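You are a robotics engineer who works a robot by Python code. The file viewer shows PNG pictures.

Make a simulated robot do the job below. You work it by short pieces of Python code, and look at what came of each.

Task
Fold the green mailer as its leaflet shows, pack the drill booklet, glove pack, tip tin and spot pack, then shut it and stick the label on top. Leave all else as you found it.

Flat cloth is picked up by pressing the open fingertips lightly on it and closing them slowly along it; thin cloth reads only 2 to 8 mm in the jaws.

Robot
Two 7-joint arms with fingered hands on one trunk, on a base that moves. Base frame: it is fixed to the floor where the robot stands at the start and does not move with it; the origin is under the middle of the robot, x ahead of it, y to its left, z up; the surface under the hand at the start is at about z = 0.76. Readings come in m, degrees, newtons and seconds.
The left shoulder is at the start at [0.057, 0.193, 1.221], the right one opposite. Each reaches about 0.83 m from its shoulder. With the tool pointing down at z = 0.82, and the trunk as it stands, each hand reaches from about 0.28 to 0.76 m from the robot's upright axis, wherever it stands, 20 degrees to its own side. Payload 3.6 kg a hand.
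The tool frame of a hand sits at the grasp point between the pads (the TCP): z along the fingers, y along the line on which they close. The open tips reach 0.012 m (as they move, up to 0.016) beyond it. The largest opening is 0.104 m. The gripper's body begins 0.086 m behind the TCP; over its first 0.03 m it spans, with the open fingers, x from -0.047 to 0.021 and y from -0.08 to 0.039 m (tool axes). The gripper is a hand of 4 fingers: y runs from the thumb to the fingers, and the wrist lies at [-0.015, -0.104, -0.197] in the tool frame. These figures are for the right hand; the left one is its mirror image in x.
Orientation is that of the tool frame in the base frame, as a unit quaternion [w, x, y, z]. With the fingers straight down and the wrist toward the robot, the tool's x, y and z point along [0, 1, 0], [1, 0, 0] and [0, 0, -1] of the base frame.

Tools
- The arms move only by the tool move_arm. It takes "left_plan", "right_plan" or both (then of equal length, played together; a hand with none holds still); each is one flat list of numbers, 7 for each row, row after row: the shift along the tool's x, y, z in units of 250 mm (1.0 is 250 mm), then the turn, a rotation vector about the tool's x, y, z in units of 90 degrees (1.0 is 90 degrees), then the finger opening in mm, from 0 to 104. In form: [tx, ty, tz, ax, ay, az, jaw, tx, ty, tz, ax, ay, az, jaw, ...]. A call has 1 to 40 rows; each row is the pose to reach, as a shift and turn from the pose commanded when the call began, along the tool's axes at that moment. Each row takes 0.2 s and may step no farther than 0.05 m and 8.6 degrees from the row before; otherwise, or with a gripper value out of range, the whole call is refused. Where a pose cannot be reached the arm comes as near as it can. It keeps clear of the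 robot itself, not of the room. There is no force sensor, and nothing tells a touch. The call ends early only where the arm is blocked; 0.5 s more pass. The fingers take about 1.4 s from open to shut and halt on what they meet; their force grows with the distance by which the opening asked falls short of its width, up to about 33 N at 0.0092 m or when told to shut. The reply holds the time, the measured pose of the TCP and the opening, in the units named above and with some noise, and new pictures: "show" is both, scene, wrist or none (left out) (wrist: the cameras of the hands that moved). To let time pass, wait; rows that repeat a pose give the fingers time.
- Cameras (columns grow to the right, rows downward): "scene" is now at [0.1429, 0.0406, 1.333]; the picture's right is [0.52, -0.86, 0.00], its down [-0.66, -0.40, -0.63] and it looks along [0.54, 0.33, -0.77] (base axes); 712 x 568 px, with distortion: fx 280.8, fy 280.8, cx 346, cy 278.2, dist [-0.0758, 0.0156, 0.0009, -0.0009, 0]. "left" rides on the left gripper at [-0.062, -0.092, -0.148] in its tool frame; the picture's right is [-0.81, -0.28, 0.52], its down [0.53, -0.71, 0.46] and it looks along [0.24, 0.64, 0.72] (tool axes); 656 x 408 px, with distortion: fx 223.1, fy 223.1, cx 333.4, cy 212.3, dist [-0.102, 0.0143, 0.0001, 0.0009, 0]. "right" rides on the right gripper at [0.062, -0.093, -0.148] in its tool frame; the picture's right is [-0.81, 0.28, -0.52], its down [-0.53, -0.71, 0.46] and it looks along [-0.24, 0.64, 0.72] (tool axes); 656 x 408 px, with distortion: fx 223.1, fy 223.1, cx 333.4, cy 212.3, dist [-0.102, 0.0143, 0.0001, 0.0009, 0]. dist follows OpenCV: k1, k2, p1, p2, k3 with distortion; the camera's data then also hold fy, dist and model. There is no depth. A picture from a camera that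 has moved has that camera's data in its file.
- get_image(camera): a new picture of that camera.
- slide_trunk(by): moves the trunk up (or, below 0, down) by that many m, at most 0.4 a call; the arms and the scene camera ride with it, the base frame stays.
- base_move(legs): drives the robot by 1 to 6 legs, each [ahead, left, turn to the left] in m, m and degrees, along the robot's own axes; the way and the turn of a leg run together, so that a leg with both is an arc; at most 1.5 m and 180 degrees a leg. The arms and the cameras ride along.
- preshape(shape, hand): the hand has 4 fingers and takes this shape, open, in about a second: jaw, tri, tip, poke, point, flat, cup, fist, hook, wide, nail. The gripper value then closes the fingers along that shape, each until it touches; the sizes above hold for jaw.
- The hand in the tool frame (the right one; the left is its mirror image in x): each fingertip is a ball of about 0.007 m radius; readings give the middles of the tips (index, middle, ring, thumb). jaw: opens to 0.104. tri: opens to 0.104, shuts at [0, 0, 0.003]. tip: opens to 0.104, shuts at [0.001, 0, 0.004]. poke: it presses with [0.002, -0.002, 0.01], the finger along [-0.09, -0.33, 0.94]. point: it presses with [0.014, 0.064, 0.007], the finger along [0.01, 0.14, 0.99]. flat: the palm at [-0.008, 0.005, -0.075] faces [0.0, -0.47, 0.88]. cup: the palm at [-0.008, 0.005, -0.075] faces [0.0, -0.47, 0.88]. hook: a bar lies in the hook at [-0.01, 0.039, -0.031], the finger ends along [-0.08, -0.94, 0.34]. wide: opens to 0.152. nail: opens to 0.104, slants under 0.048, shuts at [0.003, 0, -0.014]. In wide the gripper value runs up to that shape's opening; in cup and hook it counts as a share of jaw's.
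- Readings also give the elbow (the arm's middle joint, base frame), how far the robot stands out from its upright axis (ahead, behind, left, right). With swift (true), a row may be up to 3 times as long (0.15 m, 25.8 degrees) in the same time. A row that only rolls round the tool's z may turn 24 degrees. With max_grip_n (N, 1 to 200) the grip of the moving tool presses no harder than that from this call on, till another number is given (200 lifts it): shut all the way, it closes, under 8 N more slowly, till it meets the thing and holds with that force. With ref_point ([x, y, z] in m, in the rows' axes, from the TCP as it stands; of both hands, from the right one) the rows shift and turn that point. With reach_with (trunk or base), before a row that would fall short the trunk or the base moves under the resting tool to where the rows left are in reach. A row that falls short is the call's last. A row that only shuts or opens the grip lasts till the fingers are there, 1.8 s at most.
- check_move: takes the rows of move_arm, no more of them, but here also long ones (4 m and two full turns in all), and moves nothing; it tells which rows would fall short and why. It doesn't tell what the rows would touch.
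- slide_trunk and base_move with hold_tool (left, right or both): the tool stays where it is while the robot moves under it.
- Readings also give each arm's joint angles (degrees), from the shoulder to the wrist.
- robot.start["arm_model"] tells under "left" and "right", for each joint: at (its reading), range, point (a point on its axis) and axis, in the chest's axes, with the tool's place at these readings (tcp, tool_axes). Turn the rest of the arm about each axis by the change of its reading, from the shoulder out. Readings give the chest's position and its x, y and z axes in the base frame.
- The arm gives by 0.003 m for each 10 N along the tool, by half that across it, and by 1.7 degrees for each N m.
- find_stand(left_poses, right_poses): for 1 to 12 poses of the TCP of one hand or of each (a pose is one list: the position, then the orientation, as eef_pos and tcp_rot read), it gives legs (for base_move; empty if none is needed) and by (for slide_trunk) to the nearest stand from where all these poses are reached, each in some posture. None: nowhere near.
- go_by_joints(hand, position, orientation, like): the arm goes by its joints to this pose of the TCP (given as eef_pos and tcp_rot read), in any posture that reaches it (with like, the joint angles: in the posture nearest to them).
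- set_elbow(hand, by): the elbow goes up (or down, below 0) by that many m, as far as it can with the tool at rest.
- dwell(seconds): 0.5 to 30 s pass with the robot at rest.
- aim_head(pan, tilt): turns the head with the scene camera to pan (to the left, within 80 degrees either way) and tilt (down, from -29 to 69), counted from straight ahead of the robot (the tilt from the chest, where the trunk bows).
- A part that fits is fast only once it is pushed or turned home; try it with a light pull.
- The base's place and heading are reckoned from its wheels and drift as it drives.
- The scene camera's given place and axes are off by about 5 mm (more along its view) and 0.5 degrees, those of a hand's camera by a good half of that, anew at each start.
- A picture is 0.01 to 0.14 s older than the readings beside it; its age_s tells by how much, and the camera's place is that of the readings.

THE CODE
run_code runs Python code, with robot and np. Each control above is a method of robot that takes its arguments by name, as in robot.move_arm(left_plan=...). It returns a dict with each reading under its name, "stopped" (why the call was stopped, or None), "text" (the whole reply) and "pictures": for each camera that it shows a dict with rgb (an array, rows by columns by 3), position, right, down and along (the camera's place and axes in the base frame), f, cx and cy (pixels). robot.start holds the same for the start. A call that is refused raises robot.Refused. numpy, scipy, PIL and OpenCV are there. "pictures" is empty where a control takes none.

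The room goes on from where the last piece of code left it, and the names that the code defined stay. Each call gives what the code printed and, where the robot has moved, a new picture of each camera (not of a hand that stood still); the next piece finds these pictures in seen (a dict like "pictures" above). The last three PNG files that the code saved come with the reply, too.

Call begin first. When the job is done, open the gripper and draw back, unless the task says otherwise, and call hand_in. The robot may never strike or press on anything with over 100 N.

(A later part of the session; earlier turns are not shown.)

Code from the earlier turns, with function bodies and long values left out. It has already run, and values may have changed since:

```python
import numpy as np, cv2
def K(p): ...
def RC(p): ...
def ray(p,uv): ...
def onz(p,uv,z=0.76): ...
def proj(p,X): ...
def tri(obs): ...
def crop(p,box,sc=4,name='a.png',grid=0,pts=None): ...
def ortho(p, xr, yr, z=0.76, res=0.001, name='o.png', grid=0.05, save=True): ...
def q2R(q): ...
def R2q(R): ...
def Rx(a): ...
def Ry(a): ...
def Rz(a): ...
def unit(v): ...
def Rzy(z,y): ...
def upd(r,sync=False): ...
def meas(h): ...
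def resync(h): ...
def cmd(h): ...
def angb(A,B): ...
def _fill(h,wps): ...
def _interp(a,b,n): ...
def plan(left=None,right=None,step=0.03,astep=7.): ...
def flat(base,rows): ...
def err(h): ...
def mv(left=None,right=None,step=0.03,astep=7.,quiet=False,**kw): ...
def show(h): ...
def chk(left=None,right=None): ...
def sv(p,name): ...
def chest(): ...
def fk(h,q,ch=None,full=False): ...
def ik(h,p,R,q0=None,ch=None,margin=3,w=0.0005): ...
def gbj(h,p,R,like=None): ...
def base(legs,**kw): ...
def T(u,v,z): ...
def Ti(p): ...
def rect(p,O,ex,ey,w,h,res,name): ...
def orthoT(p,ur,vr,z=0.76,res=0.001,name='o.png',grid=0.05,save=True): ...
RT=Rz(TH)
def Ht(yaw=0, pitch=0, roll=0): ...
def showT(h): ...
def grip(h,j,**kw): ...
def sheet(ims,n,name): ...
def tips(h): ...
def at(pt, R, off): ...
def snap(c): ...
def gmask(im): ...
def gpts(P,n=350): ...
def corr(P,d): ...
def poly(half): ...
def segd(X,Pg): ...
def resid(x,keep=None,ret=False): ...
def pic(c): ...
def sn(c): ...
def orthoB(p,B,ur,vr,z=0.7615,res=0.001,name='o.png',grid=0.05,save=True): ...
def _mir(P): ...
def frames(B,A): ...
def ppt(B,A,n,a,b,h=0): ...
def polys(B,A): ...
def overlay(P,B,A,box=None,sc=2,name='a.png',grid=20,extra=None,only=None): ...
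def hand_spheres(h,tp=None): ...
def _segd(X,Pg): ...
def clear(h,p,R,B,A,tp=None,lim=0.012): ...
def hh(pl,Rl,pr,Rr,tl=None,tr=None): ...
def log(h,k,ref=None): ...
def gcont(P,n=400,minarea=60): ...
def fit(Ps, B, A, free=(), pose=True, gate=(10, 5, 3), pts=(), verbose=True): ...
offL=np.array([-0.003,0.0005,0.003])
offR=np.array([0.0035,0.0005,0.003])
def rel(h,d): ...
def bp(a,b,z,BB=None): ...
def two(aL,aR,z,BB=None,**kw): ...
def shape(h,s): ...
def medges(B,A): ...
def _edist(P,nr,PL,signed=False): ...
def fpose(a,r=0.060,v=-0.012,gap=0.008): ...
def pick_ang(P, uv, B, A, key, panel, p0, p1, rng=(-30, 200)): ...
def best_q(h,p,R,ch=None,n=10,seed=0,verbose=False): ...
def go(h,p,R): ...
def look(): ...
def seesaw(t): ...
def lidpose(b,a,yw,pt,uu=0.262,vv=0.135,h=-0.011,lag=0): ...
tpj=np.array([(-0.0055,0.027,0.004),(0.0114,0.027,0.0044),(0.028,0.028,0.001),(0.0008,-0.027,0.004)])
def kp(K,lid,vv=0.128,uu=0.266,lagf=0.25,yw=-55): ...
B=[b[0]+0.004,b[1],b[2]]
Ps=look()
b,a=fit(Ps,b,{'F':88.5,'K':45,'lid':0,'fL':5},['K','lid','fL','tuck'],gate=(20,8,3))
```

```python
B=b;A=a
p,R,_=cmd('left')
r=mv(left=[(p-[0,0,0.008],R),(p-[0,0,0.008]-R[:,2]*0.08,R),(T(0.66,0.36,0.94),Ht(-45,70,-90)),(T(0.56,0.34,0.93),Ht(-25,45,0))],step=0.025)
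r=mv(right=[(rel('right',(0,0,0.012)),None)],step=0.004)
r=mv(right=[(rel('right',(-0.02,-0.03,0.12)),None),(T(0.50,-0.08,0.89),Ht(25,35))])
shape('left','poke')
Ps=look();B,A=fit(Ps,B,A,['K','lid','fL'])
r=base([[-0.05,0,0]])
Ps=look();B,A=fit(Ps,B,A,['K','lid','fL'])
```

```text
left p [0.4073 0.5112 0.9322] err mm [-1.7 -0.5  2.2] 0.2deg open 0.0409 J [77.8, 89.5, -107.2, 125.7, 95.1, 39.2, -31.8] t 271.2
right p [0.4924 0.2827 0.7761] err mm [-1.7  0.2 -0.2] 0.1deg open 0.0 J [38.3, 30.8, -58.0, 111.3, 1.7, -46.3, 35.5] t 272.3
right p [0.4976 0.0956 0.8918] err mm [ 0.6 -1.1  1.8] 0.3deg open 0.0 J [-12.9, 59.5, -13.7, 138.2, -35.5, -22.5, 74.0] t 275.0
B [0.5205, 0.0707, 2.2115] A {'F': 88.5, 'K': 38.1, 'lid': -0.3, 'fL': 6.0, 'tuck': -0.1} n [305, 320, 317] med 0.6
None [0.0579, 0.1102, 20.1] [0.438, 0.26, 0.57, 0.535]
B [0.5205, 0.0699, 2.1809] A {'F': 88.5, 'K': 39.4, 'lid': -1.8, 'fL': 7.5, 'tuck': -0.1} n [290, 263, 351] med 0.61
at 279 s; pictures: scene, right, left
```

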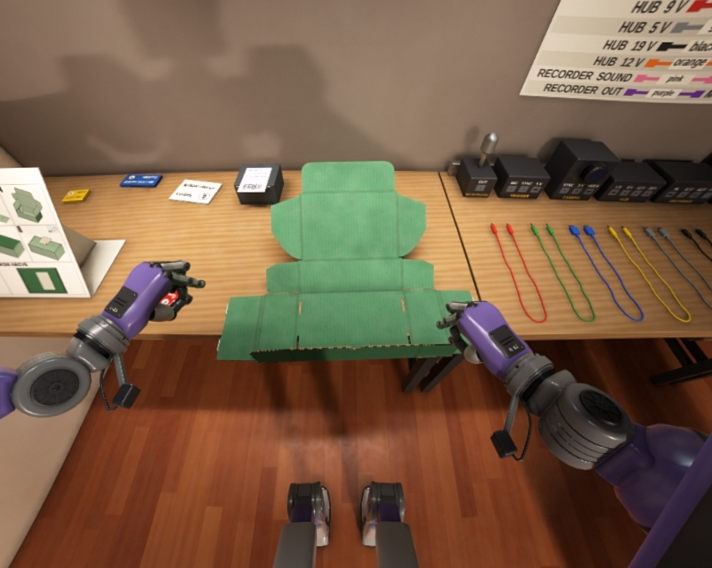

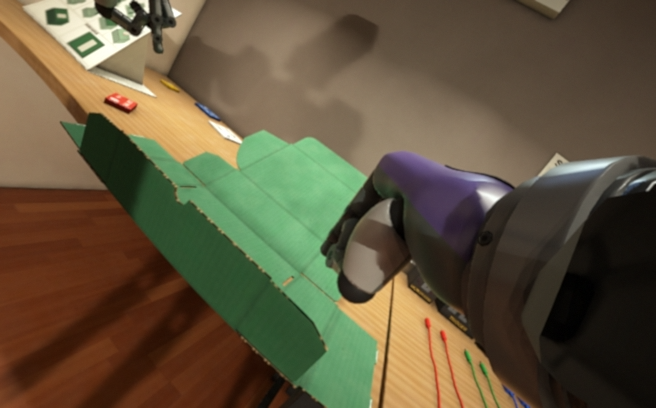

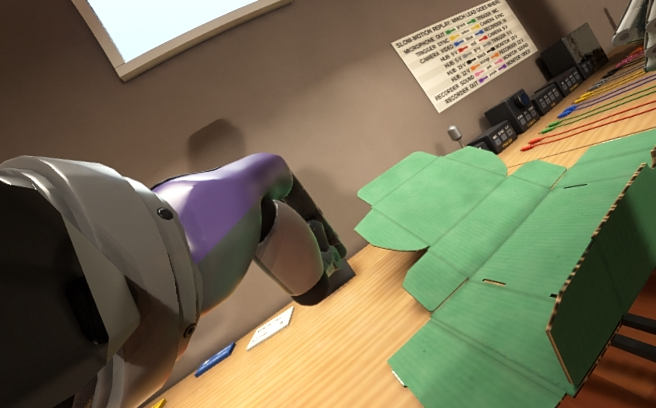

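```python
RLp=Ht(-10,55);RRp=Ht(10,55)
pl=at(bp(-0.105,0.115,0.779),RLp,offL);pr=at(bp(-0.105,-0.115,0.779),RRp,offR)
print(hh(pl,RLp,pr,RRp))
go('left',pl+T(0,0.03,0.12),RLp);go('right',pr+T(0,-0.03,0.12),RRp)
r=mv(left=[(pl,RLp)],right=[(pr,RRp)],step=0.02)
Bn=[0.60,0.075,0.0]
if not r.get('bad'):
    two((-0.092,0.115),(-0.092,-0.115),0.779,Bn,step=0.008)
    two((-0.115,0.115),(-0.115,-0.115),0.785,Bn,quiet=True)
    two((-0.115,0.16),(-0.115,-0.16),0.89,Bn)
    Ps=look();B,A=fit(Ps,Bn,A,['K','lid','fL'])
```

```text
(123, 'cam', 'cam')
left p [0.3119 0.3427 0.8989] err mm [ 1.4  0.9 -1.4] 0.2deg open 0.0 J [-26.9, 21.7, -14.9, 132.1, 52.4, 20.6, -49.4] t 282.2
right p [0.4213 0.0661 0.9008] err mm [0.4 0.4 0.5] 0.3deg open 0.0 J [-27.6, 28.2, -9.2, 131.9, 55.5, 22.1, -43.9] t 284.9
left p [0.3198 0.3129 0.7788] err mm [-1.  -0.7 -1.5] 0.3deg open 0.0 J [-12.8, 21.2, -28.5, 103.3, 42.3, 38.9, -38.0] t 286.8
right p [0.4111 0.0943 0.78  ] err mm [ 0.5  0.4 -0.3] 0.4deg open 0.0 J [-12.6, 26.3, -25.5, 103.6, 43.7, 38.9, -33.2] t 286.8
left p [0.4091 0.3552 0.7818] err mm [ 0.6 -0.3  1.5] 0.4deg open 0.0 J [0.6, 18.7, -25.1, 98.3, 47.5, 28.5, -38.3] t 289.9
right p [0.4895 0.1326 0.7801] err mm [-0.7 -0.  -0.2] 0.2deg open 0.0 J [0.1, 21.9, -24.0, 98.5, 47.0, 29.1, -34.5] t 289.9
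left p [0.3719 0.3908 0.8917] err mm [0.4 1.  0.4] 0.2deg open 0.0 J [-14.3, 16.8, -7.0, 126.4, 54.4, 7.7, -45.7] t 291.7
right p [0.4833 0.0835 0.8917] err mm [-0.8  1.1  0.4] 0.3deg open 0.0 J [-14.9, 21.4, -5.6, 126.0, 55.4, 9.8, -42.1] t 291.7
B [0.604, 0.0761, 0.1644] A {'F': 88.5, 'K': 37.8, 'lid': -0.9, 'fL': 7.4, 'tuck': -0.1} n [280, 335, 361] med 0.61
at 292 s; pictures: scene, right, left
```

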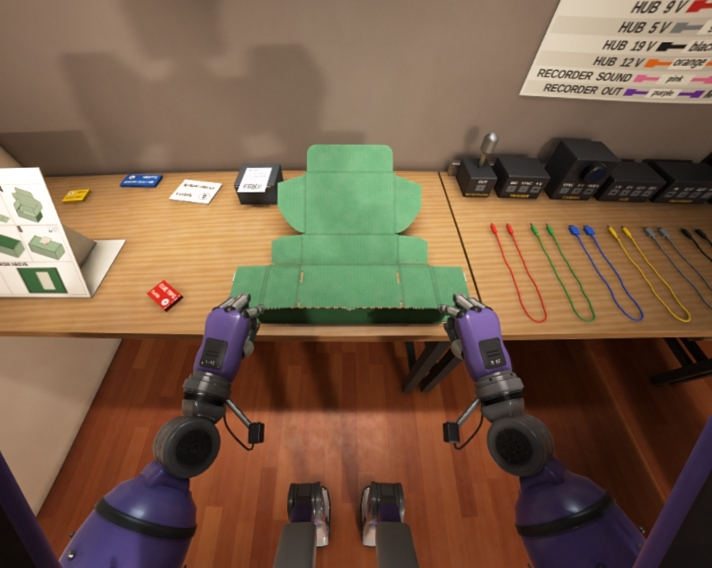

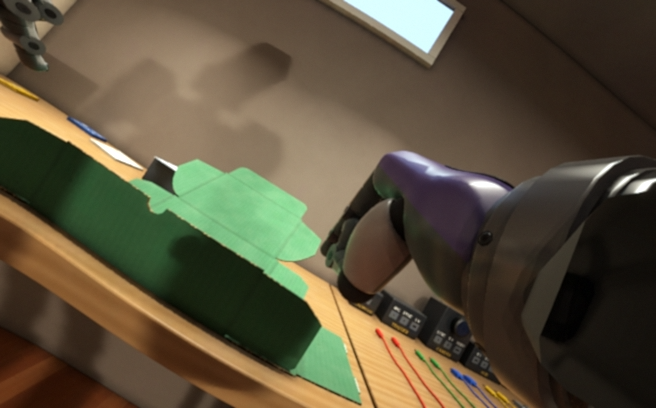

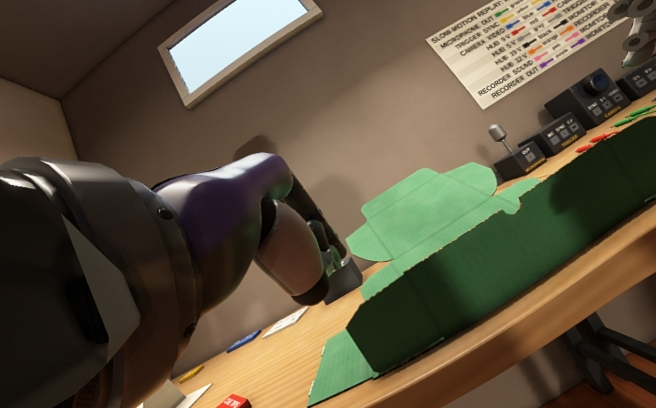

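```python
tpflat=np.array([[0.0121,0.0946,-0.0222],[-0.0106,0.1062,-0.0187],[-0.0322,0.0976,-0.0244],[0.0412,0.0575,-0.0469]])
tppoke=np.array([[0.0035,0.0005,0.003],[-0.0087,-0.0039,-0.0472],[-0.0247,-0.007,-0.0552],[0.0058,-0.0024,-0.0409]])
Aend={'F':88.5,'K':132,'lid':8,'tuck':3}
def cl_range(h,p,R,tp,As,lim=0.015):
    o={}
    for a_ in As:
        for k,v in clear(h,p,R,B,a_,tp,lim).items(): o[k]=min(o.get(k,99),v)
    return o
As=[dict(Aend,K=k) for k in (100,110,120,126,132)]
for uu,vv in ((-0.02,-0.10),(-0.02,-0.12),(-0.02,-0.14)):
    R=Ht(90,12);p=at(bp(uu,vv,0.769),R,tpflat[1]);print('flat',uu,vv,cl_range('right',p,R,tpflat,As))
for uu,vv,pt in ((-0.01,-0.12,35),(-0.01,-0.15,32),(-0.01,-0.18,30),(0,-0.195,28)):
    R=Ht(85,pt);p=at(bp(uu,vv,0.769),R,offR);print('poke',uu,vv,cl_range('right',p,R,tppoke,As))
tpj=np.array([(-0.0055,0.042,0.004),(0.0114,0.042,0.0044),(0.028,0.043,0.001),(0.0008,-0.042,0.004)])
def tkp(K,lid=5,h=-0.009,vv=0.06,uu=0.352):
    d=K+lid;rot=np.interp(d,[37,90,140],[-42,0,35]);yw=np.interp(d,[37,90,140],[-68,-78,-85])
    R=RT@Ry(-rot)@RT.T@Ht(yw,90,-90)
    return at(ppt(B,{'K':K,'lid':lid},'lid',uu,vv,h),R,tpj[1]),R
for K_,l_ in ((38,-1),(60,3),(85,6),(110,8),(132,8)):
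    p,R=tkp(K_,l_);q=best_q('left',p,R,n=5)
    print(K_,Ti(p),clear('left',p,R,B,dict(Aend,K=K_,lid=l_,fL=7),tpj,lim=0.012),None if q is None else (np.round(q),Ti(fk('left',q,full=True)[2][[3,5]]).round(3).tolist()))
```

```text
flat -0.02 -0.1 {'f0-base': 1, 'f1-base': 0, 'f2-base': 3, 'th-eFR': 1, 'f0-oR': 8, 'f1-oR': 12, 'f2-oR': 11, 'thp-oR': 11, 'th-oR': 12, 'thp-sR': 6, 'th-sR': 11, 'thp-iR': 0, 'th-iR': 9, 'f0-table': 4, 'f1-table': 3, 'f2-table': 7, 'thp-table': 3, 'th-table': 12}
flat -0.02 -0.12 {'f0-base': 3, 'f1-base': 0, 'f2-base': 4, 'th-eFR': 1, 'f0-oR': 1, 'f1-oR': 1, 'f2-oR': 3, 'th-oR': 14, 'th-sR': 13, 'thp-iR': 0, 'th-iR': 9, 'f0-table': 4, 'f1-table': 3, 'f2-table': 7, 'thp-table': 3, 'th-table': 12}
flat -0.02 -0.14 {'f1-base': 8, 'th-eFR': 1, 'f0-oR': 1, 'f1-oR': 0, 'f2-oR': 3, 'thp-iR': 0, 'th-iR': 9, 'f0-table': 4, 'f1-table': 3, 'f2-table': 7, 'thp-table': 3, 'th-table': 12}
poke -0.01 -0.12 {'f0-base': 0, 'f0-oR': 1, 'f0-table': 3, 'f2p-fR': -9, 'palm-fR': -20, 'f2p-K': 2, 'f2-K': 4, 'f2p-lid': 0, 'f2-lid': 2, 'f2p-eKR': 4, 'f2-eKR': 5, 'f1p-fR': -10, 'f2-fR': -8, 'f1p-lid': -1, 'f1-lid': 1, 'f0p-fR': -11, 'f1-fR': -1}
poke -0.01 -0.15 {'f0-oR': 0, 'f0-table': 3, 'f2p-fR': -3, 'palm-fR': -10, 'f2p-eKR': 6, 'f2-eKR': 7, 'f1p-fR': -9, 'f2-fR': -1, 'f0p-fR': -10, 'f1-fR': -1}
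poke -0.01 -0.18 {'f0-oR': 0, 'f0-table': 3, 'f2p-eKR': 8, 'f2-eKR': 10, 'f0p-fR': 6, 'f1p-fR': 6, 'palm-fR': 12, 'f1-fR': 9}
poke 0 -0.195 {'f0-oR': 0, 'f0-sR': 4, 'f0-iR': 9, 'f0-table': 3, 'f2p-eKR': 8, 'f2-eKR': 10}
38 [0.8835 0.1253 0.9523] {'f2p-lid': -1, 'f2-lid': 1, 'f0p-tuck': 1, 'f0-tuck': -9, 'f1p-tuck': 0, 'f1-tuck': -7, 'f2p-tuck': -10, 'f2-tuck': -8, 'f2p-fL': 6, 'f2-fL': 10} None
60 [0.7856 0.1286 1.0205] {'f2p-lid': 0, 'f2-lid': 2, 'f0p-tuck': -4, 'f0-tuck': -9, 'f1p-tuck': -3, 'f1-tuck': -8, 'f2p-tuck': -10, 'f2-tuck': -8, 'f2p-fL': 7, 'f2-fL': 10} (array([ 66.,  24., -35.,  76.,  64., -32.,  79.]), [[0.366, 0.389, 1.023], [0.633, 0.286, 1.064]])
85 [0.6562 0.132  1.041 ] {'f2p-lid': 1, 'f2-lid': 3, 'f0p-tuck': -10, 'f0-tuck': -8, 'f1p-tuck': -7, 'f1-tuck': -8, 'f2p-tuck': -7, 'f2-tuck': -5, 'f2p-fL': 8, 'f2-fL': 11} (array([ 38.,  23., -16., 104.,  74., -27.,  47.]), [[0.25, 0.395, 0.948], [0.514, 0.304, 1.024]])
110 [0.5335 0.1345 1.004 ] {'f2p-lid': 2, 'f2-lid': 4, 'f0p-tuck': -6, 'f0-tuck': -4, 'f1p-tuck': -10, 'f1-tuck': -8, 'f2p-tuck': -6, 'f2-tuck': -4, 'f2p-fL': 9, 'f2-fL': 12} (array([ 31.,  49., -43., 112.,  36.,  22.,  81.]), [[0.202, 0.501, 1.007], [0.415, 0.315, 0.946]])
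132 [0.4513 0.1365 0.9338] {'f2p-lid': 2, 'f2-lid': 4, 'f0p-tuck': -1, 'f0-tuck': 1, 'f1p-tuck': -9, 'f1-tuck': -7, 'f2p-tuck': -6, 'f2-tuck': -4, 'f2p-fL': 10, 'f2-fL': 12} (array([ 18.,  43., -40., 101.,  11.,  46.,  82.]), [[0.15, 0.477, 0.978], [0.361, 0.324, 0.852]])
at 292 s; pictures: none, as the robot has not moved
```

```python
r=mv(left=[(T(0.52,0.36,0.92),Ht(-20,45))],right=[(T(0.52,-0.20,0.92),Ht(30,35))])
r=base([[0.08,0,-15]])
upd(robot.aim_head(pan=15,tilt=55))
Ps=look();B,A=fit(Ps,B,A,['K','lid'])
shape('right','flat')
RR=Ht(88,10);pr=at(bp(-0.012,-0.07,0.769),RR,tpflat[1]);print(cl_range('right',pr,RR,tpflat,As,0.012))
best_q('right',pr,RR,verbose=True)
tpj=np.array([(-0.0055,0.027,0.004),(0.0114,0.027,0.0044),(0.028,0.028,0.001),(0.0008,-0.027,0.004)])
def tkp(K,lid=5,h=-0.013,vv=0.06,uu=0.358):
    d=K+lid;rot=np.interp(d,[37,90,140],[-45,0,38]);yw=np.interp(d,[37,90,140],[-78,-86,-90])
    R=RT@Ry(-rot)@RT.T@Ht(yw,90,-90)
    return at(ppt(B,{'K':K,'lid':lid},'lid',uu,vv,h),R,tpj[1]),R
for K_,l_ in ((38,-1),(60,3),(85,6),(110,8),(132,8)):
    p,R=tkp(K_,l_);q=best_q('left',p,R,n=5)
    print(K_,Ti(p),clear('left',p,R,B,dict(Aend,K=K_,lid=l_,fL=7),tpj,lim=0.008),None if q is None else (np.round(q),Ti(fk('left',q,full=True)[2][[3,5]]).round(3).tolist()))
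```

```text
left p [0.3657 0.5164 0.9217] err mm [ 1.1 -0.4  1.7] 0.1deg open 0.0 J [-15.7, 53.4, 8.6, 123.4, 81.2, 3.3, -34.7] t 293.3
right p [ 0.5573 -0.0083  0.9215] err mm [0.2 0.8 1.5] 0.4deg open 0.0 J [-11.9, 55.6, 15.9, 119.9, 99.7, -18.9, -48.2] t 293.3
None [0.1344, 0.1298, 5.9] [0.457, 0.26, 0.522, 0.529]
B [0.6021, 0.0789, 0.6521] A {'F': 88.5, 'K': 37.4, 'lid': -0.7, 'fL': 7.4, 'tuck': -0.1} n [364, 265, 308] med 0.63
{'f0-base': 1, 'f1-base': 0, 'f2-base': 4, 'th-F': 7, 'th-eFR': 7, 'thp-oR': 5, 'thp-sR': 6, 'thp-iR': 9, 'f0-table': 4, 'f1-table': 3, 'f2-table': 7, 'thp-table': 8, 'palm-fR': -7, 'f2p-fR': 3}
0.38 [ 71.  33. -81.  70. -66.  53.  89.]
0.39 [ 67.  32. -73.  70. -72.  57.  91.]
0.4 [ 81.  33. -98.  70. -51.  46.  84.]
0.48 [ 58.  29. -56.  70. -85.  66.  93.]
0.5 [ 56.  27. -50.  70.  90. -69. -87.]
38 [0.8995 0.1411 0.9445] {'f0p-tuck': 0, 'f0-tuck': 2, 'f1p-tuck': 0, 'f1-tuck': 2, 'f2p-tuck': 7, 'f2-tuck': 8} (array([ 63.,  33., -19.,  60.,  79., -52.,  71.]), [[0.502, 0.356, 1.034], [0.788, 0.312, 1.035]])
60 [0.8032 0.142  1.0195] {'f0p-tuck': 4, 'f0-tuck': 5, 'f1p-tuck': 4, 'f1-tuck': 6, 'f2-tuck': 7} (array([ 38.,  33.,   1.,  97.,  75., -47.,  67.]), [[0.407, 0.39, 0.976], [0.677, 0.323, 1.057]])
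85 [0.6725 0.1426 1.0472] {'f0-tuck': 7, 'f1p-tuck': 7, 'f1-tuck': 6, 'f2-tuck': 6} (array([ 17.,  12.,  23., 120.,  83., -55.,  35.]), [[0.289, 0.321, 0.917], [0.555, 0.332, 1.031]])
110 [0.546  0.1422 1.0154] {'f1-tuck': 6, 'f2-tuck': 4} (array([-15.,  64.,  -9., 126.,  41.,  36.,  72.]), [[0.281, 0.533, 1.092], [0.449, 0.336, 0.961]])
132 [0.4597 0.142  0.948 ] {'f1-tuck': 6, 'f2-tuck': 3} (array([-12.,  58., -28., 114.,  25.,  58.,  59.]), [[0.262, 0.518, 1.063], [0.387, 0.339, 0.872]])
at 297 s; pictures: scene, right, left
```

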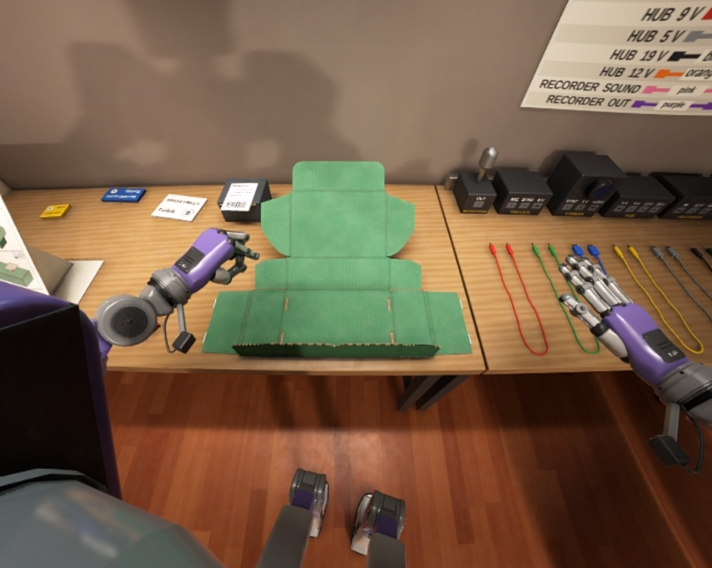

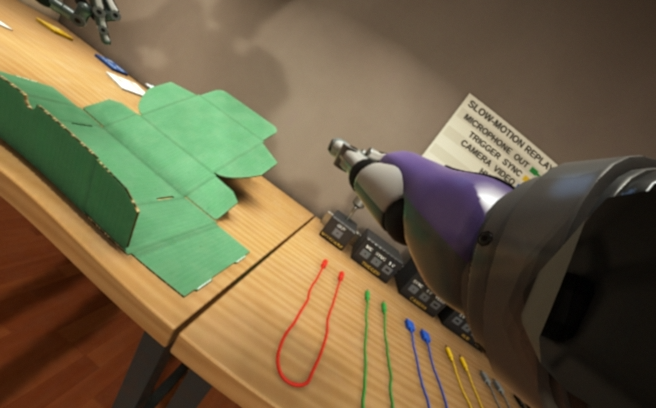

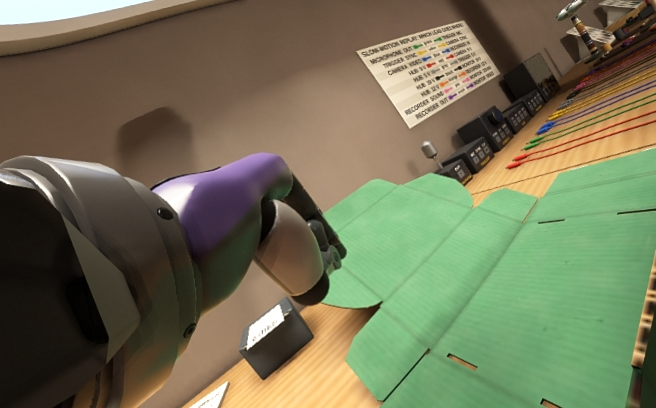

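```python
pr=at(bp(-0.012,-0.085,0.769),RR,tpflat[1])
r=mv(right=[(pr+[0,0,0.13],RR)],left=[(T(0.70,0.37,1.0),Ht(-50,70,-70))])
shape('left','jaw');grip('left',42)
r=mv(right=[(pr+[0,0,0.008],RR)],step=0.02)
r=mv(right=[(pr-[0,0,0.010],RR)],step=0.004);print(tips('right'))
p,R=tkp(37.4,-0.7,h=-0.024)
pre=p-R[:,2]*0.09
print(clear('left',pre,R,B,A,tpj),clear('left',p,R,B,A,tpj))
r=mv(left=[(pre+[0,0,0.02]-R[:,2]*0.04,R),(pre,R)])
if not r.get('bad'): r=mv(left=[(p,R)],step=0.015)
```

```text
left p [0.5286 0.5899 0.9991] err mm [-1.6  1.9 -0.9] 0.2deg open 0.0 J [-38.2, 62.1, 33.0, 115.0, 88.4, 18.3, 39.2] t 300.9
right p [0.577  0.0968 0.8617] err mm [-1.6 -0.9 -0.4] 0.1deg open 0.0001 J [58.9, 34.7, -42.0, 91.6, 91.3, -79.6, -68.4] t 300.9
right p [0.576  0.0984 0.7403] err mm [-2.6  0.7  0.2] 0.1deg open 0.0001 J [53.5, 27.2, -44.4, 71.7, 87.9, -73.0, -87.1] t 306.0
right p [0.5768 0.0982 0.7247] err mm [-1.8  0.5  2.6] 1.1deg open 0.0961 J [53.1, 25.6, -44.1, 67.4, 88.6, -72.5, -91.0] t 307.5
[[ 0.5657 -0.0155  0.7686]
 [ 0.589  -0.0036  0.7685]
 [ 0.6111 -0.0155  0.7686]
 [ 0.5354 -0.0584  0.7813]]
{} {'f0p-tuck': 6, 'f0-tuck': 9, 'f1p-tuck': 8, 'f1-tuck': 12}
left p [0.7593 0.522  0.9476] err mm [-1.4 -0.5  0.2] 0.3deg open 0.0399 J [61.8, 40.4, -15.6, 55.0, 90.0, -57.2, 60.4] t 310.8
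left p [0.8025 0.445  0.9359] err mm [-0.9  0.6  1.7] 0.3deg open 0.0399 J [64.9, 32.4, -20.7, 55.8, 81.7, -50.9, 67.9] t 312.5
at 313 s; pictures: scene, right, left
```

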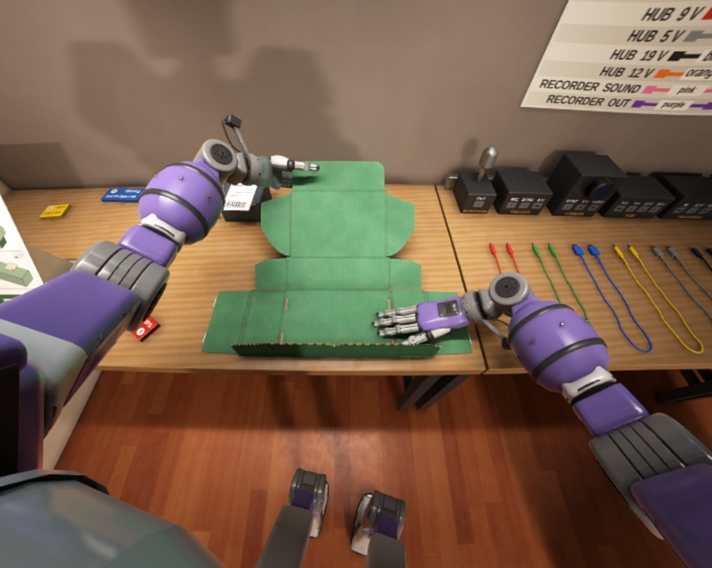

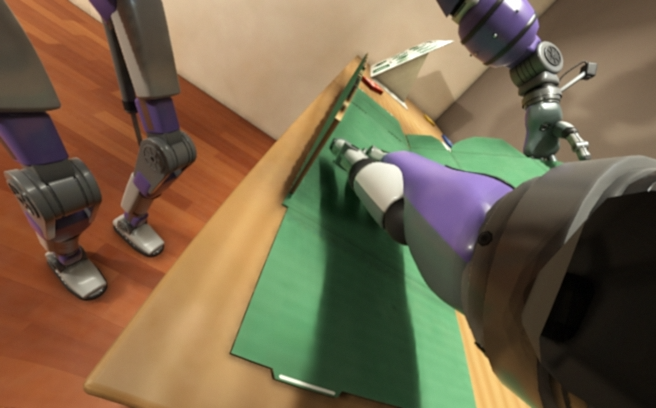

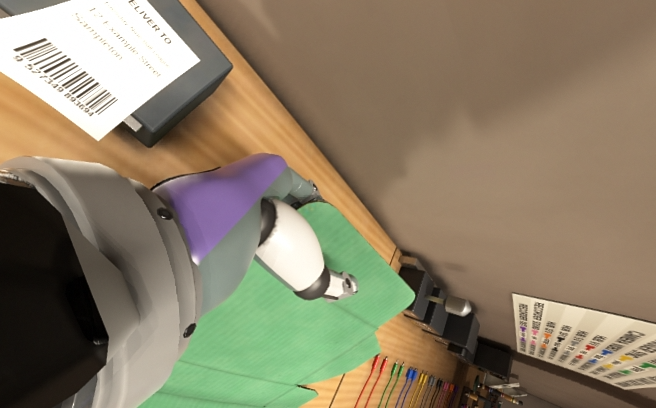

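```python
r=mv(right=[(rel('right',(0,0,-0.005)),None)],step=0.003)
r=mv(left=[tkp(K_,l_,h=-0.011,uu=0.352) for K_,l_ in ((40,0),(48,1),(56,2),(64,4),(72,6),(80,7))],step=0.012)
Ps=look()
b,a=fit(Ps,B,dict(A,K=78,lid=7),['K','lid','tuck'],gate=(20,8,3))
if abs(b[2]-B[2])<3 and abs(b[0]-B[0])<0.008:
    r=mv(left=[tkp(K_,l_,h=-0.011,uu=0.352) for K_,l_ in ((88,8),(96,8))],step=0.012)
    Ps=look()
    b,a=fit(Ps,b,dict(a,K=a['K']+15),['K','lid','tuck'],gate=(20,8,3))
overlay(Ps[0],b,a,(180,140,520,400),3.2)
```

```text
right p [0.5771 0.101  0.7236] err mm [-1.5  3.3  6.5] 2.6deg open 0.0 J [53.9, 25.7, -45.2, 66.1, 91.1, -71.9, -92.9] t 313.4
left p [0.5997 0.3733 1.0413] err mm [-0.6  1.9  0.4] 0.4deg open 0.0407 J [12.3, 41.1, 5.3, 117.7, 96.7, -24.2, 39.8] t 318.6
B [0.6001, 0.0815, 0.3688] A {'F': 88.5, 'K': 79.0, 'lid': 8.0, 'fL': 7.4, 'tuck': 0.4} n [330, 250, 292] med 0.61
left p [0.5237 0.345  1.0331] err mm [-1.   1.4  0.1] 0.3deg open 0.0406 J [-0.8, 23.7, 16.5, 125.0, 110.9, -35.3, 6.3] t 320.8
B [0.6001, 0.0815, 0.3832] A {'F': 88.5, 'K': 96.5, 'lid': 0.2, 'fL': 7.4, 'tuck': -54.9} n [325, 219, 259] med 0.47
at 321 s; pictures: scene, left, a.png
```

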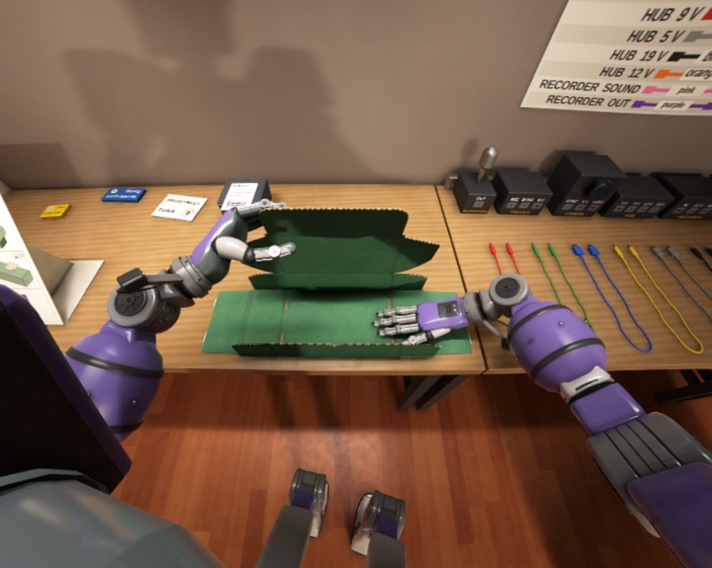

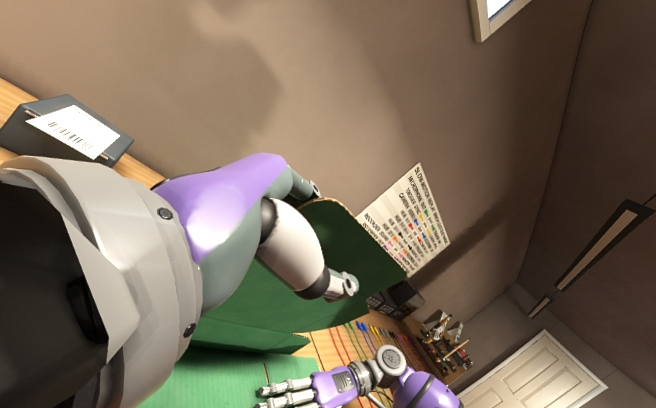

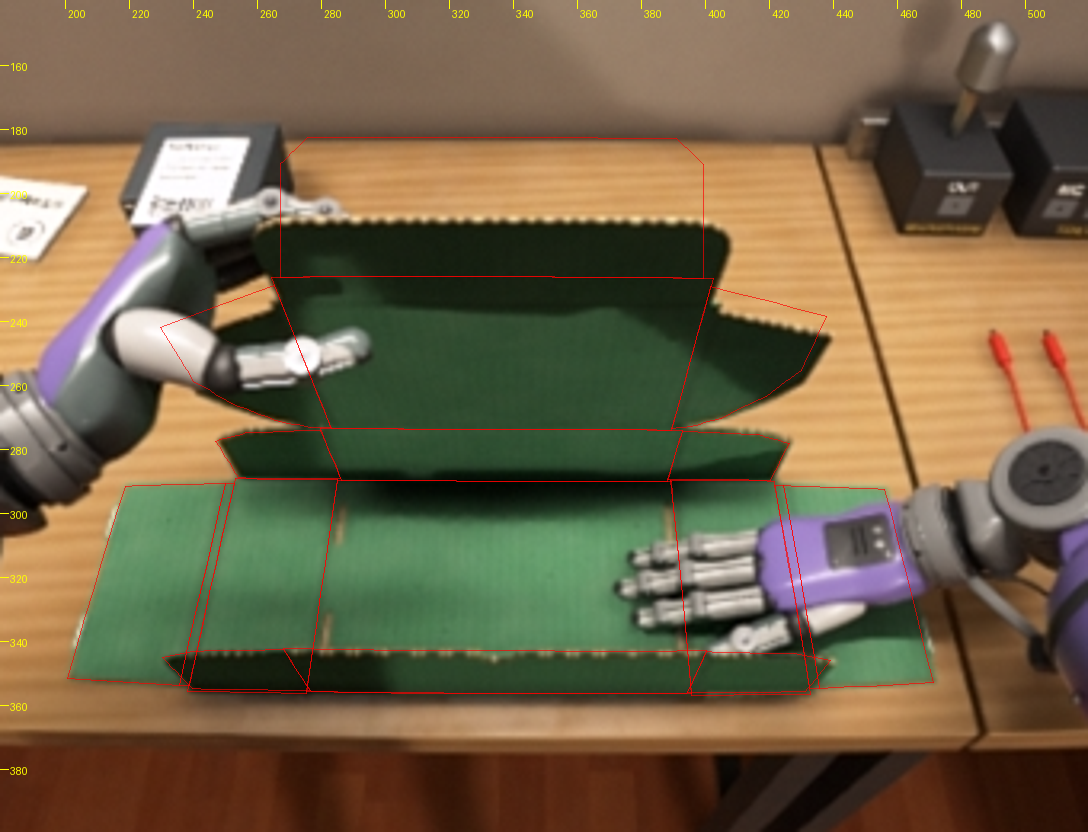

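```python
B=b
r=mv(left=[tkp(K_,8,h=-0.011,uu=0.352) for K_ in (104,112,120,127,133)],step=0.012)
Ps=look()
b,a=fit(Ps,B,dict(A,K=132,lid=8,tuck=1),['K','lid'],gate=(12,6,3))
overlay(Ps[1],b,a,sc=1.6,name='a.png')
r=mv(left=[tkp(K_,l_,h=h_,uu=0.352) for K_,l_,h_ in ((124,6,-0.011),(114,4,-0.012),(104,2,-0.014),(96,1,-0.018),(91,0,-0.026))],step=0.015)
Ps=look()
b,a=fit(Ps,B,dict(A,K=91,lid=1,tuck=0),['K','lid'],gate=(14,7,3))
overlay(Ps[0],b,a,(180,140,520,400),3.2,name='b.png')
```

```text
left p [0.3794 0.2949 0.9393] err mm [-0.8  1.2  0.1] 0.3deg open 0.0404 J [-16.0, 4.3, 19.3, 111.5, 136.1, -70.7, -57.5] t 324.8
B [0.5995, 0.0818, 0.5105] A {'F': 88.5, 'K': 131.0, 'lid': 11.0, 'fL': 7.4, 'tuck': 1.0} n [290, 296, 285] med 0.54
left p [0.5839 0.3692 1.0432] err mm [-0.8  1.1  1.4] 0.5deg open 0.0404 J [8.0, 51.7, 0.0, 118.8, 127.3, -13.1, 12.0] t 329.0
B [0.6005, 0.0806, 0.3697] A {'F': 88.5, 'K': 89.6, 'lid': 1.6, 'fL': 7.4, 'tuck': 0.0} n [329, 274, 271] med 0.57
at 329 s; pictures: scene, left, a.png, b.png
```

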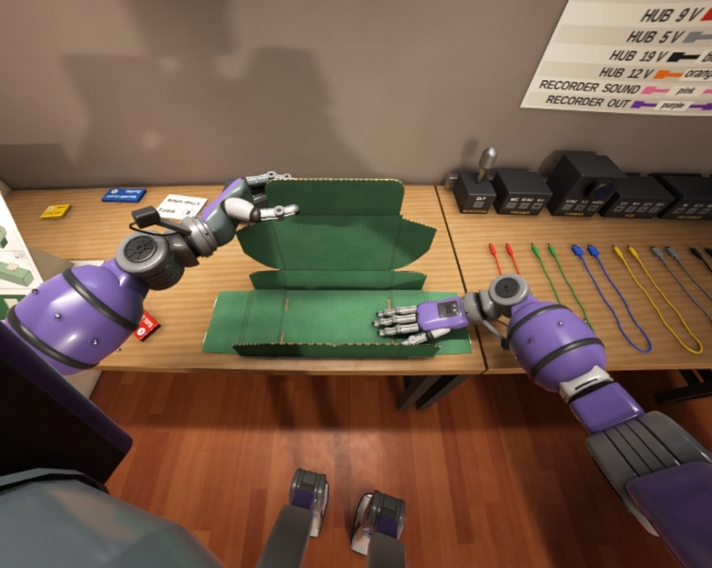

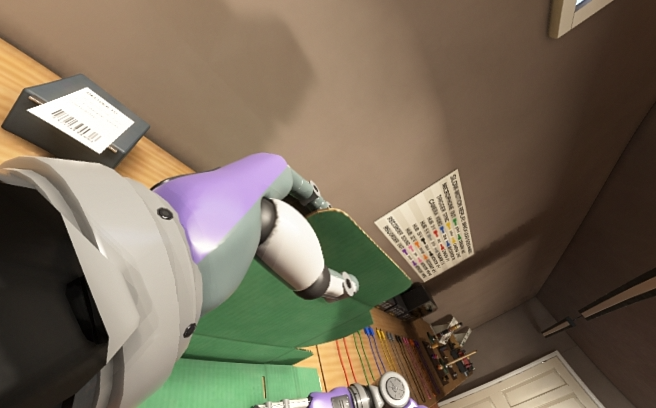

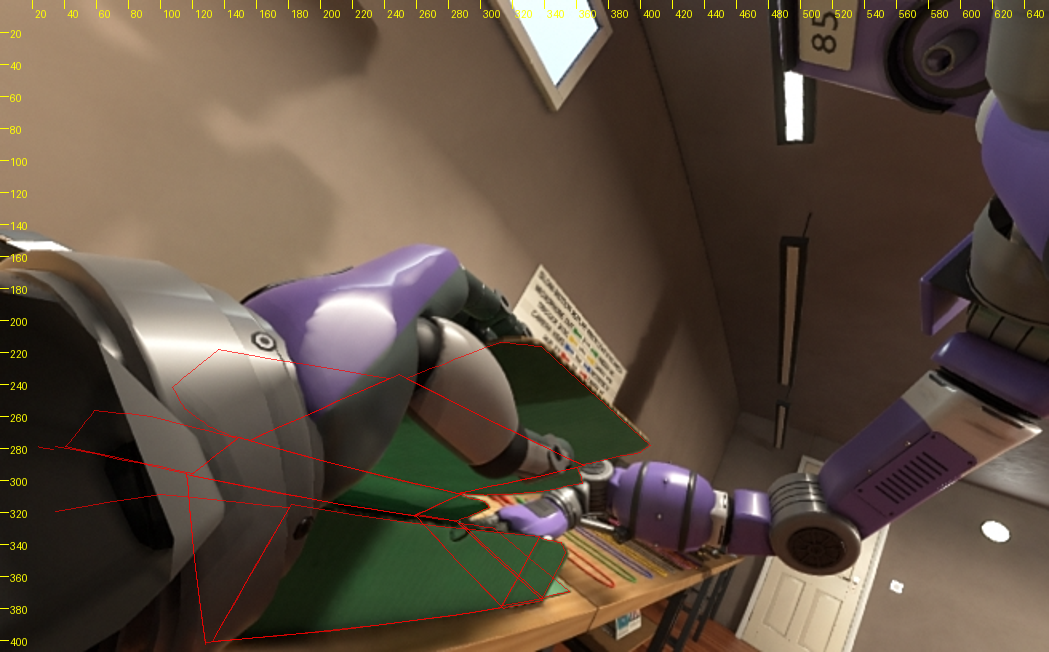

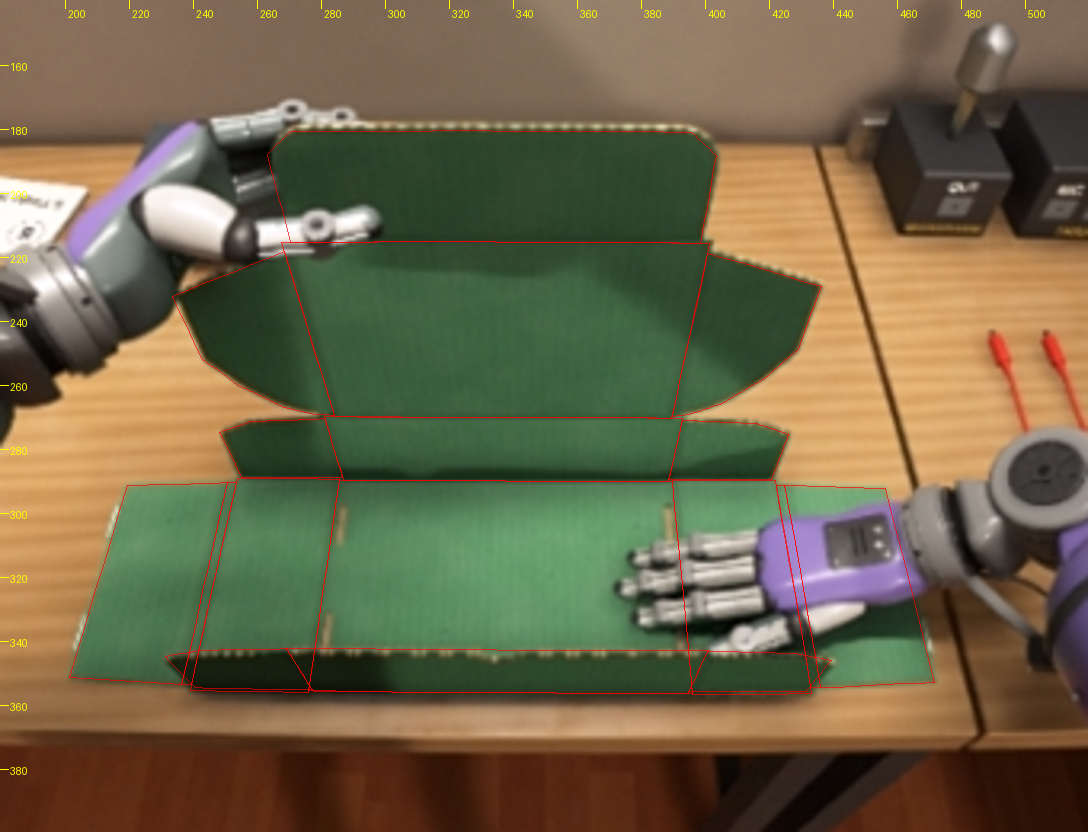

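```python
B=b;A={'F':88.5,'K':89.6,'lid':1.6,'fL':7}
p,R,_=cmd('left')
r=mv(left=[(p-R[:,2]*0.09+[0,0,0.01],R),(T(0.62,0.34,0.98),Ht(-60,65,-70))])
shape('left','poke')
MIR=np.diag([1,-1,1.])
def ear_pose(h,name,ang,yw,pt,rl,r=0.058,zz=0.025,gap=0.009,AA=None):
    sg=1 if h=='left' else -1
    R=Ht(yw*sg+B[2],pt,rl*sg);aa=dict(A if AA is None else AA);aa[name]=ang
    s=-1 if name[1]=='F' else 1
    return at(ppt(B,aa,name,s*(0.082+zz),sg*(0.1225+r),-gap),R,offL if h=='left' else offR),R
tpL=tppoke*[-1,1,1]
for cfg in ((-65,50,-80),(-75,50,-60),(-70,45,-70)):
    print(cfg)
    for ang in (-10,0,30,60,90,115,135):
        p,R=ear_pose('left','eKL',ang,*cfg)
        print('  ',ang,clear('left',p,R,B,dict(A,eKL=max(ang,0)),tpL,lim=0.010),hh(p,R,*cmd('right')[:2],tpL,tpflat)[0])
print('front')
for ang in (-10,0,30,60,90,115,135):
    p,R=ear_pose('left','eFL',ang,np.interp(ang,[0,135],[-30,-70]),42,0)
    print('  ',ang,clear('left',p,R,B,dict(A,eKL=90,eFL=max(ang,0)),tpL,lim=0.010),hh(p,R,*cmd('right')[:2],tpL,tpflat)[0])
```

```text
left p [0.4642 0.5334 0.9798] err mm [-1.2  1.  -0.2] 0.1deg open 0.0404 J [-26.8, 33.5, 39.7, 122.4, 117.8, -21.0, -10.4] t 331.4
(-65, 50, -80)
   -10 {'f0-eKL': 10, 'th-eKL': -3} 274
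   0 {'f0p-eKL': 5, 'f0-eKL': 0, 'th-eKL': 2} 272
   30 {'f0-eKL': 0, 'th-eKL': 6} 260
   60 {'f0-eKL': 0} 237
   90 {'f0-eKL': 0} 208
   115 {'palm-eFL': 5, 'flange-eFL': 6, 'f0-eKL': 0} 184
   135 {'palm-eFL': 0, 'flange-eFL': -3, 'f0-eKL': 0} 168
(-75, 50, -60)
   -10 {'f0-eKL': 10, 'th-eKL': 1} 274
   0 {'f0p-eKL': 5, 'f0-eKL': 0, 'th-eKL': 2} 272
   30 {'f0-eKL': 0, 'th-eKL': 10} 260
   60 {'f0-eKL': 0} 237
   90 {'f0-eKL': 0} 208
   115 {'f0-eKL': 0} 183
   135 {'flange-eFL': 8, 'f0-eKL': 0, 'f1p-eKL': 9} 168
(-70, 45, -70)
   -10 {'f0-eKL': 10, 'th-eKL': -3} 274
   0 {'f0p-eKL': 4, 'f0-eKL': 0, 'th-eKL': -1} 272
   30 {'f0-eKL': 0, 'th-eKL': 5} 260
   60 {'f0-eKL': 0} 237
   90 {'f0-eKL': 0} 208
   115 {'f0-eKL': 0} 183
   135 {'flange-eFL': 8, 'f0-eKL': 0} 168
front
   -10 {} 267
   0 {'f0-eFL': 0} 266
   30 {'f0-eFL': 0} 256
   60 {'f0-eFL': 0} 234
   90 {'f0-eFL': 0} 206
   115 {'f0p-eFL': 7, 'f0-eFL': 0} 181
   135 {'f0p-eFL': 3, 'f0-eFL': 0} 164
at 333 s; pictures: scene, left
```

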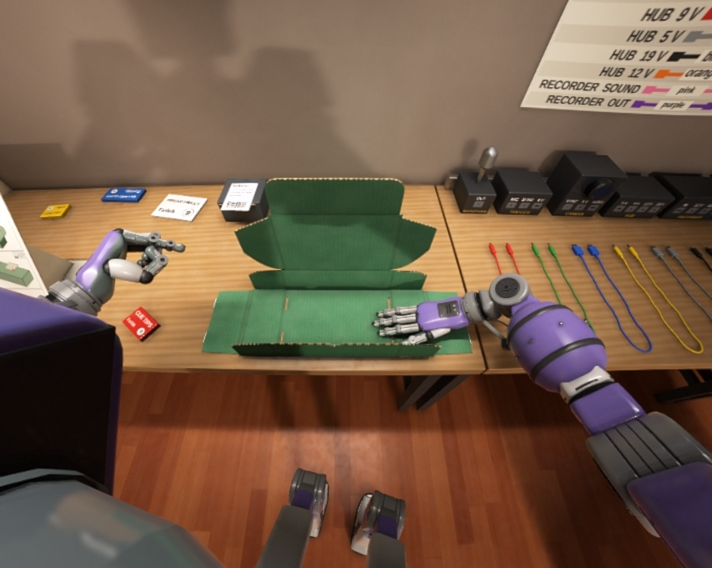

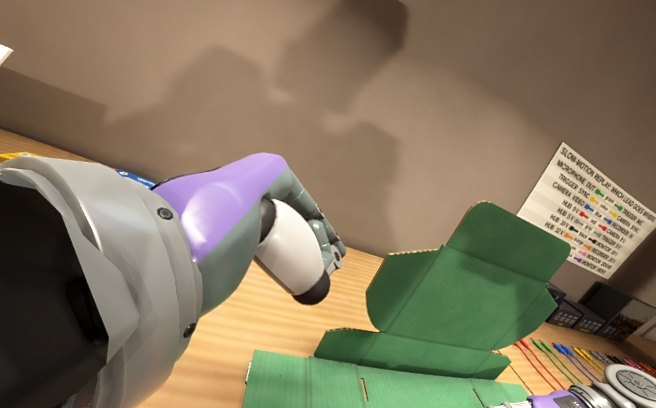

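```python
cfg=(-79,52,-58)
p0,R0=ear_pose('left','eKL',0,*cfg,r=0.125,gap=0.016,zz=0.03)
p1,_=ear_pose('left','eKL',0,*cfg,r=0.061,gap=0.016)
print(best_q('left',p1,R0,n=6))
r=mv(left=[(p0+[0,0,0.06],R0),(p0,R0)])
r=mv(left=[(p1,R0)],step=0.015)
r=mv(left=[ear_pose('left','eKL',a_,*cfg,r=0.060) for a_ in range(0,61,10)],step=0.01)
log('left',0);Ps=look();b,a=fit(Ps,B,dict(A,eKL=55),['eKL','K'])
overlay(Ps[1],b,a,sc=1.6,name='a.png')
```

```text
[ 24.0623  58.0062 -35.6855  72.8981   7.5816  35.4119  85.0067]
left p [0.5391 0.5546 0.7905] err mm [-1.4  2.2  0.7] 0.6deg open 0.0001 J [18.4, 34.4, 17.3, 62.6, 120.3, -60.4, -59.1] t 335.5
left p [0.5625 0.4934 0.7841] err mm [-0.4  1.  -0.7] 0.3deg open 0.0001 J [16.7, 29.3, 13.7, 72.3, 115.2, -51.8, -54.8] t 337.0
left p [0.5102 0.4492 0.7863] err mm [-1.3  0.7  1. ] 0.3deg open 0.0001 J [3.2, 25.9, 15.6, 87.6, 115.1, -46.7, -53.9] t 340.0
tip [0.6315 0.2434 0.7859] err [-1.   1.1  1. ] ft [-0.0025, -0.0015, 0.0023] [-0.0062, -0.003, -0.0412] 0.0001
B [0.5998, 0.0776, 0.6155] A {'F': 88.5, 'K': 89.6, 'lid': 1.6, 'fL': 7.0, 'eKL': 55.0} n [316, 244, 257] med 0.58
at 340 s; pictures: scene, left, a.png
```

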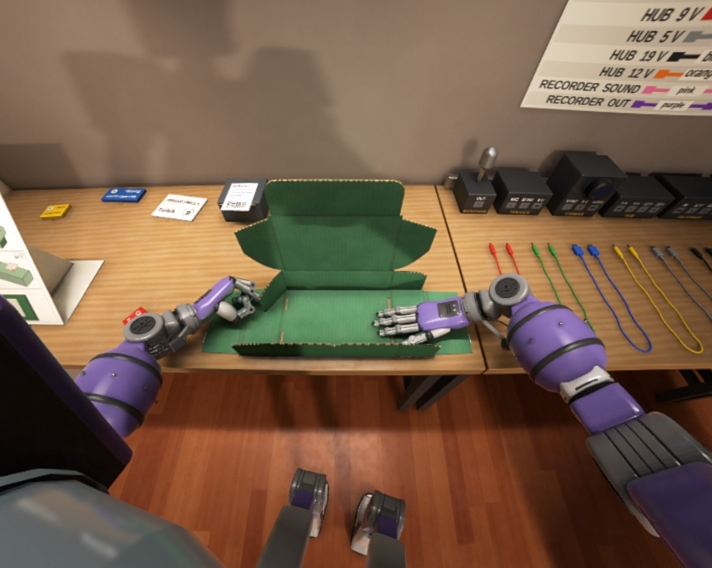

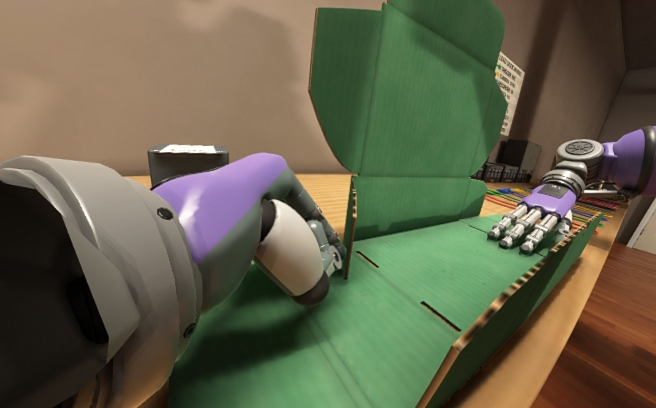

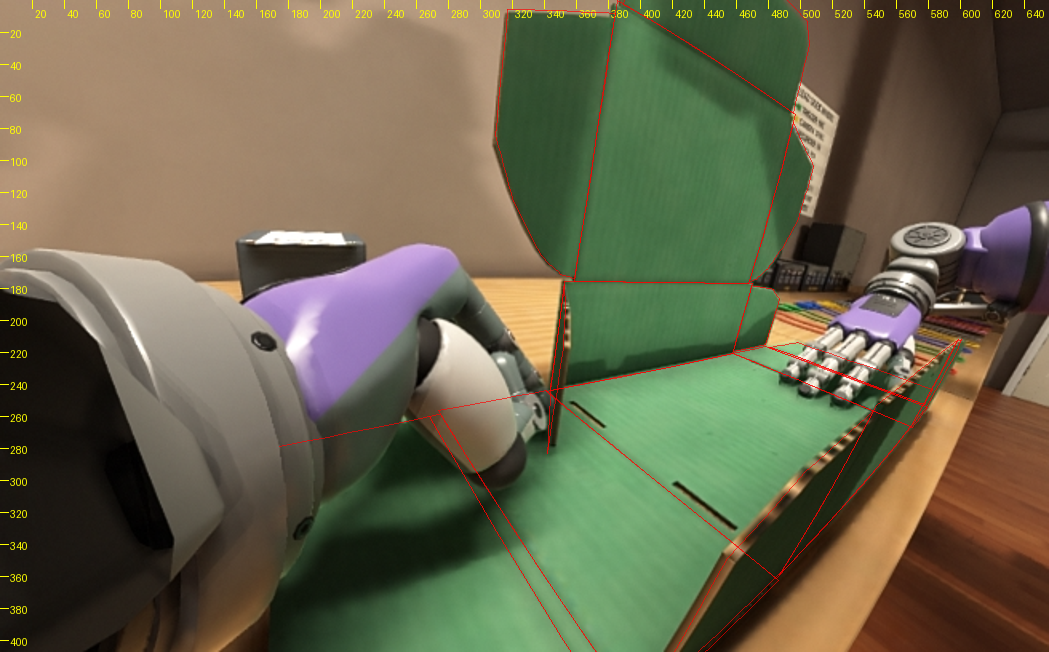

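```python
r=mv(left=[ear_pose('left','eKL',a_,*cfg,r=0.058) for a_ in list(range(70,131,10))+[137]],step=0.01)
log('left',0);P1=pic('scene')
r=mv(left=[ear_pose('left','eKL',a_,*cfg,r=0.058) for a_ in (120,100,80,60)],step=0.015)
P2=pic('scene');L2=pic('left')
overlay(P1,B,dict(A,eKL=132),(220,240,340,370),5,name='a.png',only=['eKL','base'])
overlay(P2,B,dict(A,eKL=90),(220,240,340,370),5,name='b.png',only=['eKL','base'])
overlay(L2,B,dict(A,eKL=90),(300,140,520,360),4,name='c.png',only=['eKL','base'])
```

```text
left p [0.5369 0.3796 0.7856] err mm [-1.8  0.1  0.3] 0.3deg open 0.0001 J [4.6, 22.7, 7.0, 93.8, 107.8, -36.8, -48.7] t 343.5
tip [0.6305 0.1687 0.7851] err [-1.7  0.7  0.3] ft [-0.0034, -0.0034, 0.0022] [-0.0057, -0.0043, -0.0409] 0.0001
left p [0.5127 0.4496 0.7857] err mm [-0.8  1.5  0.4] 0.3deg open 0.0001 J [3.7, 25.8, 15.7, 87.1, 115.0, -47.0, -53.8] t 345.6
at 346 s; pictures: scene, a.png, b.png, c.png
```

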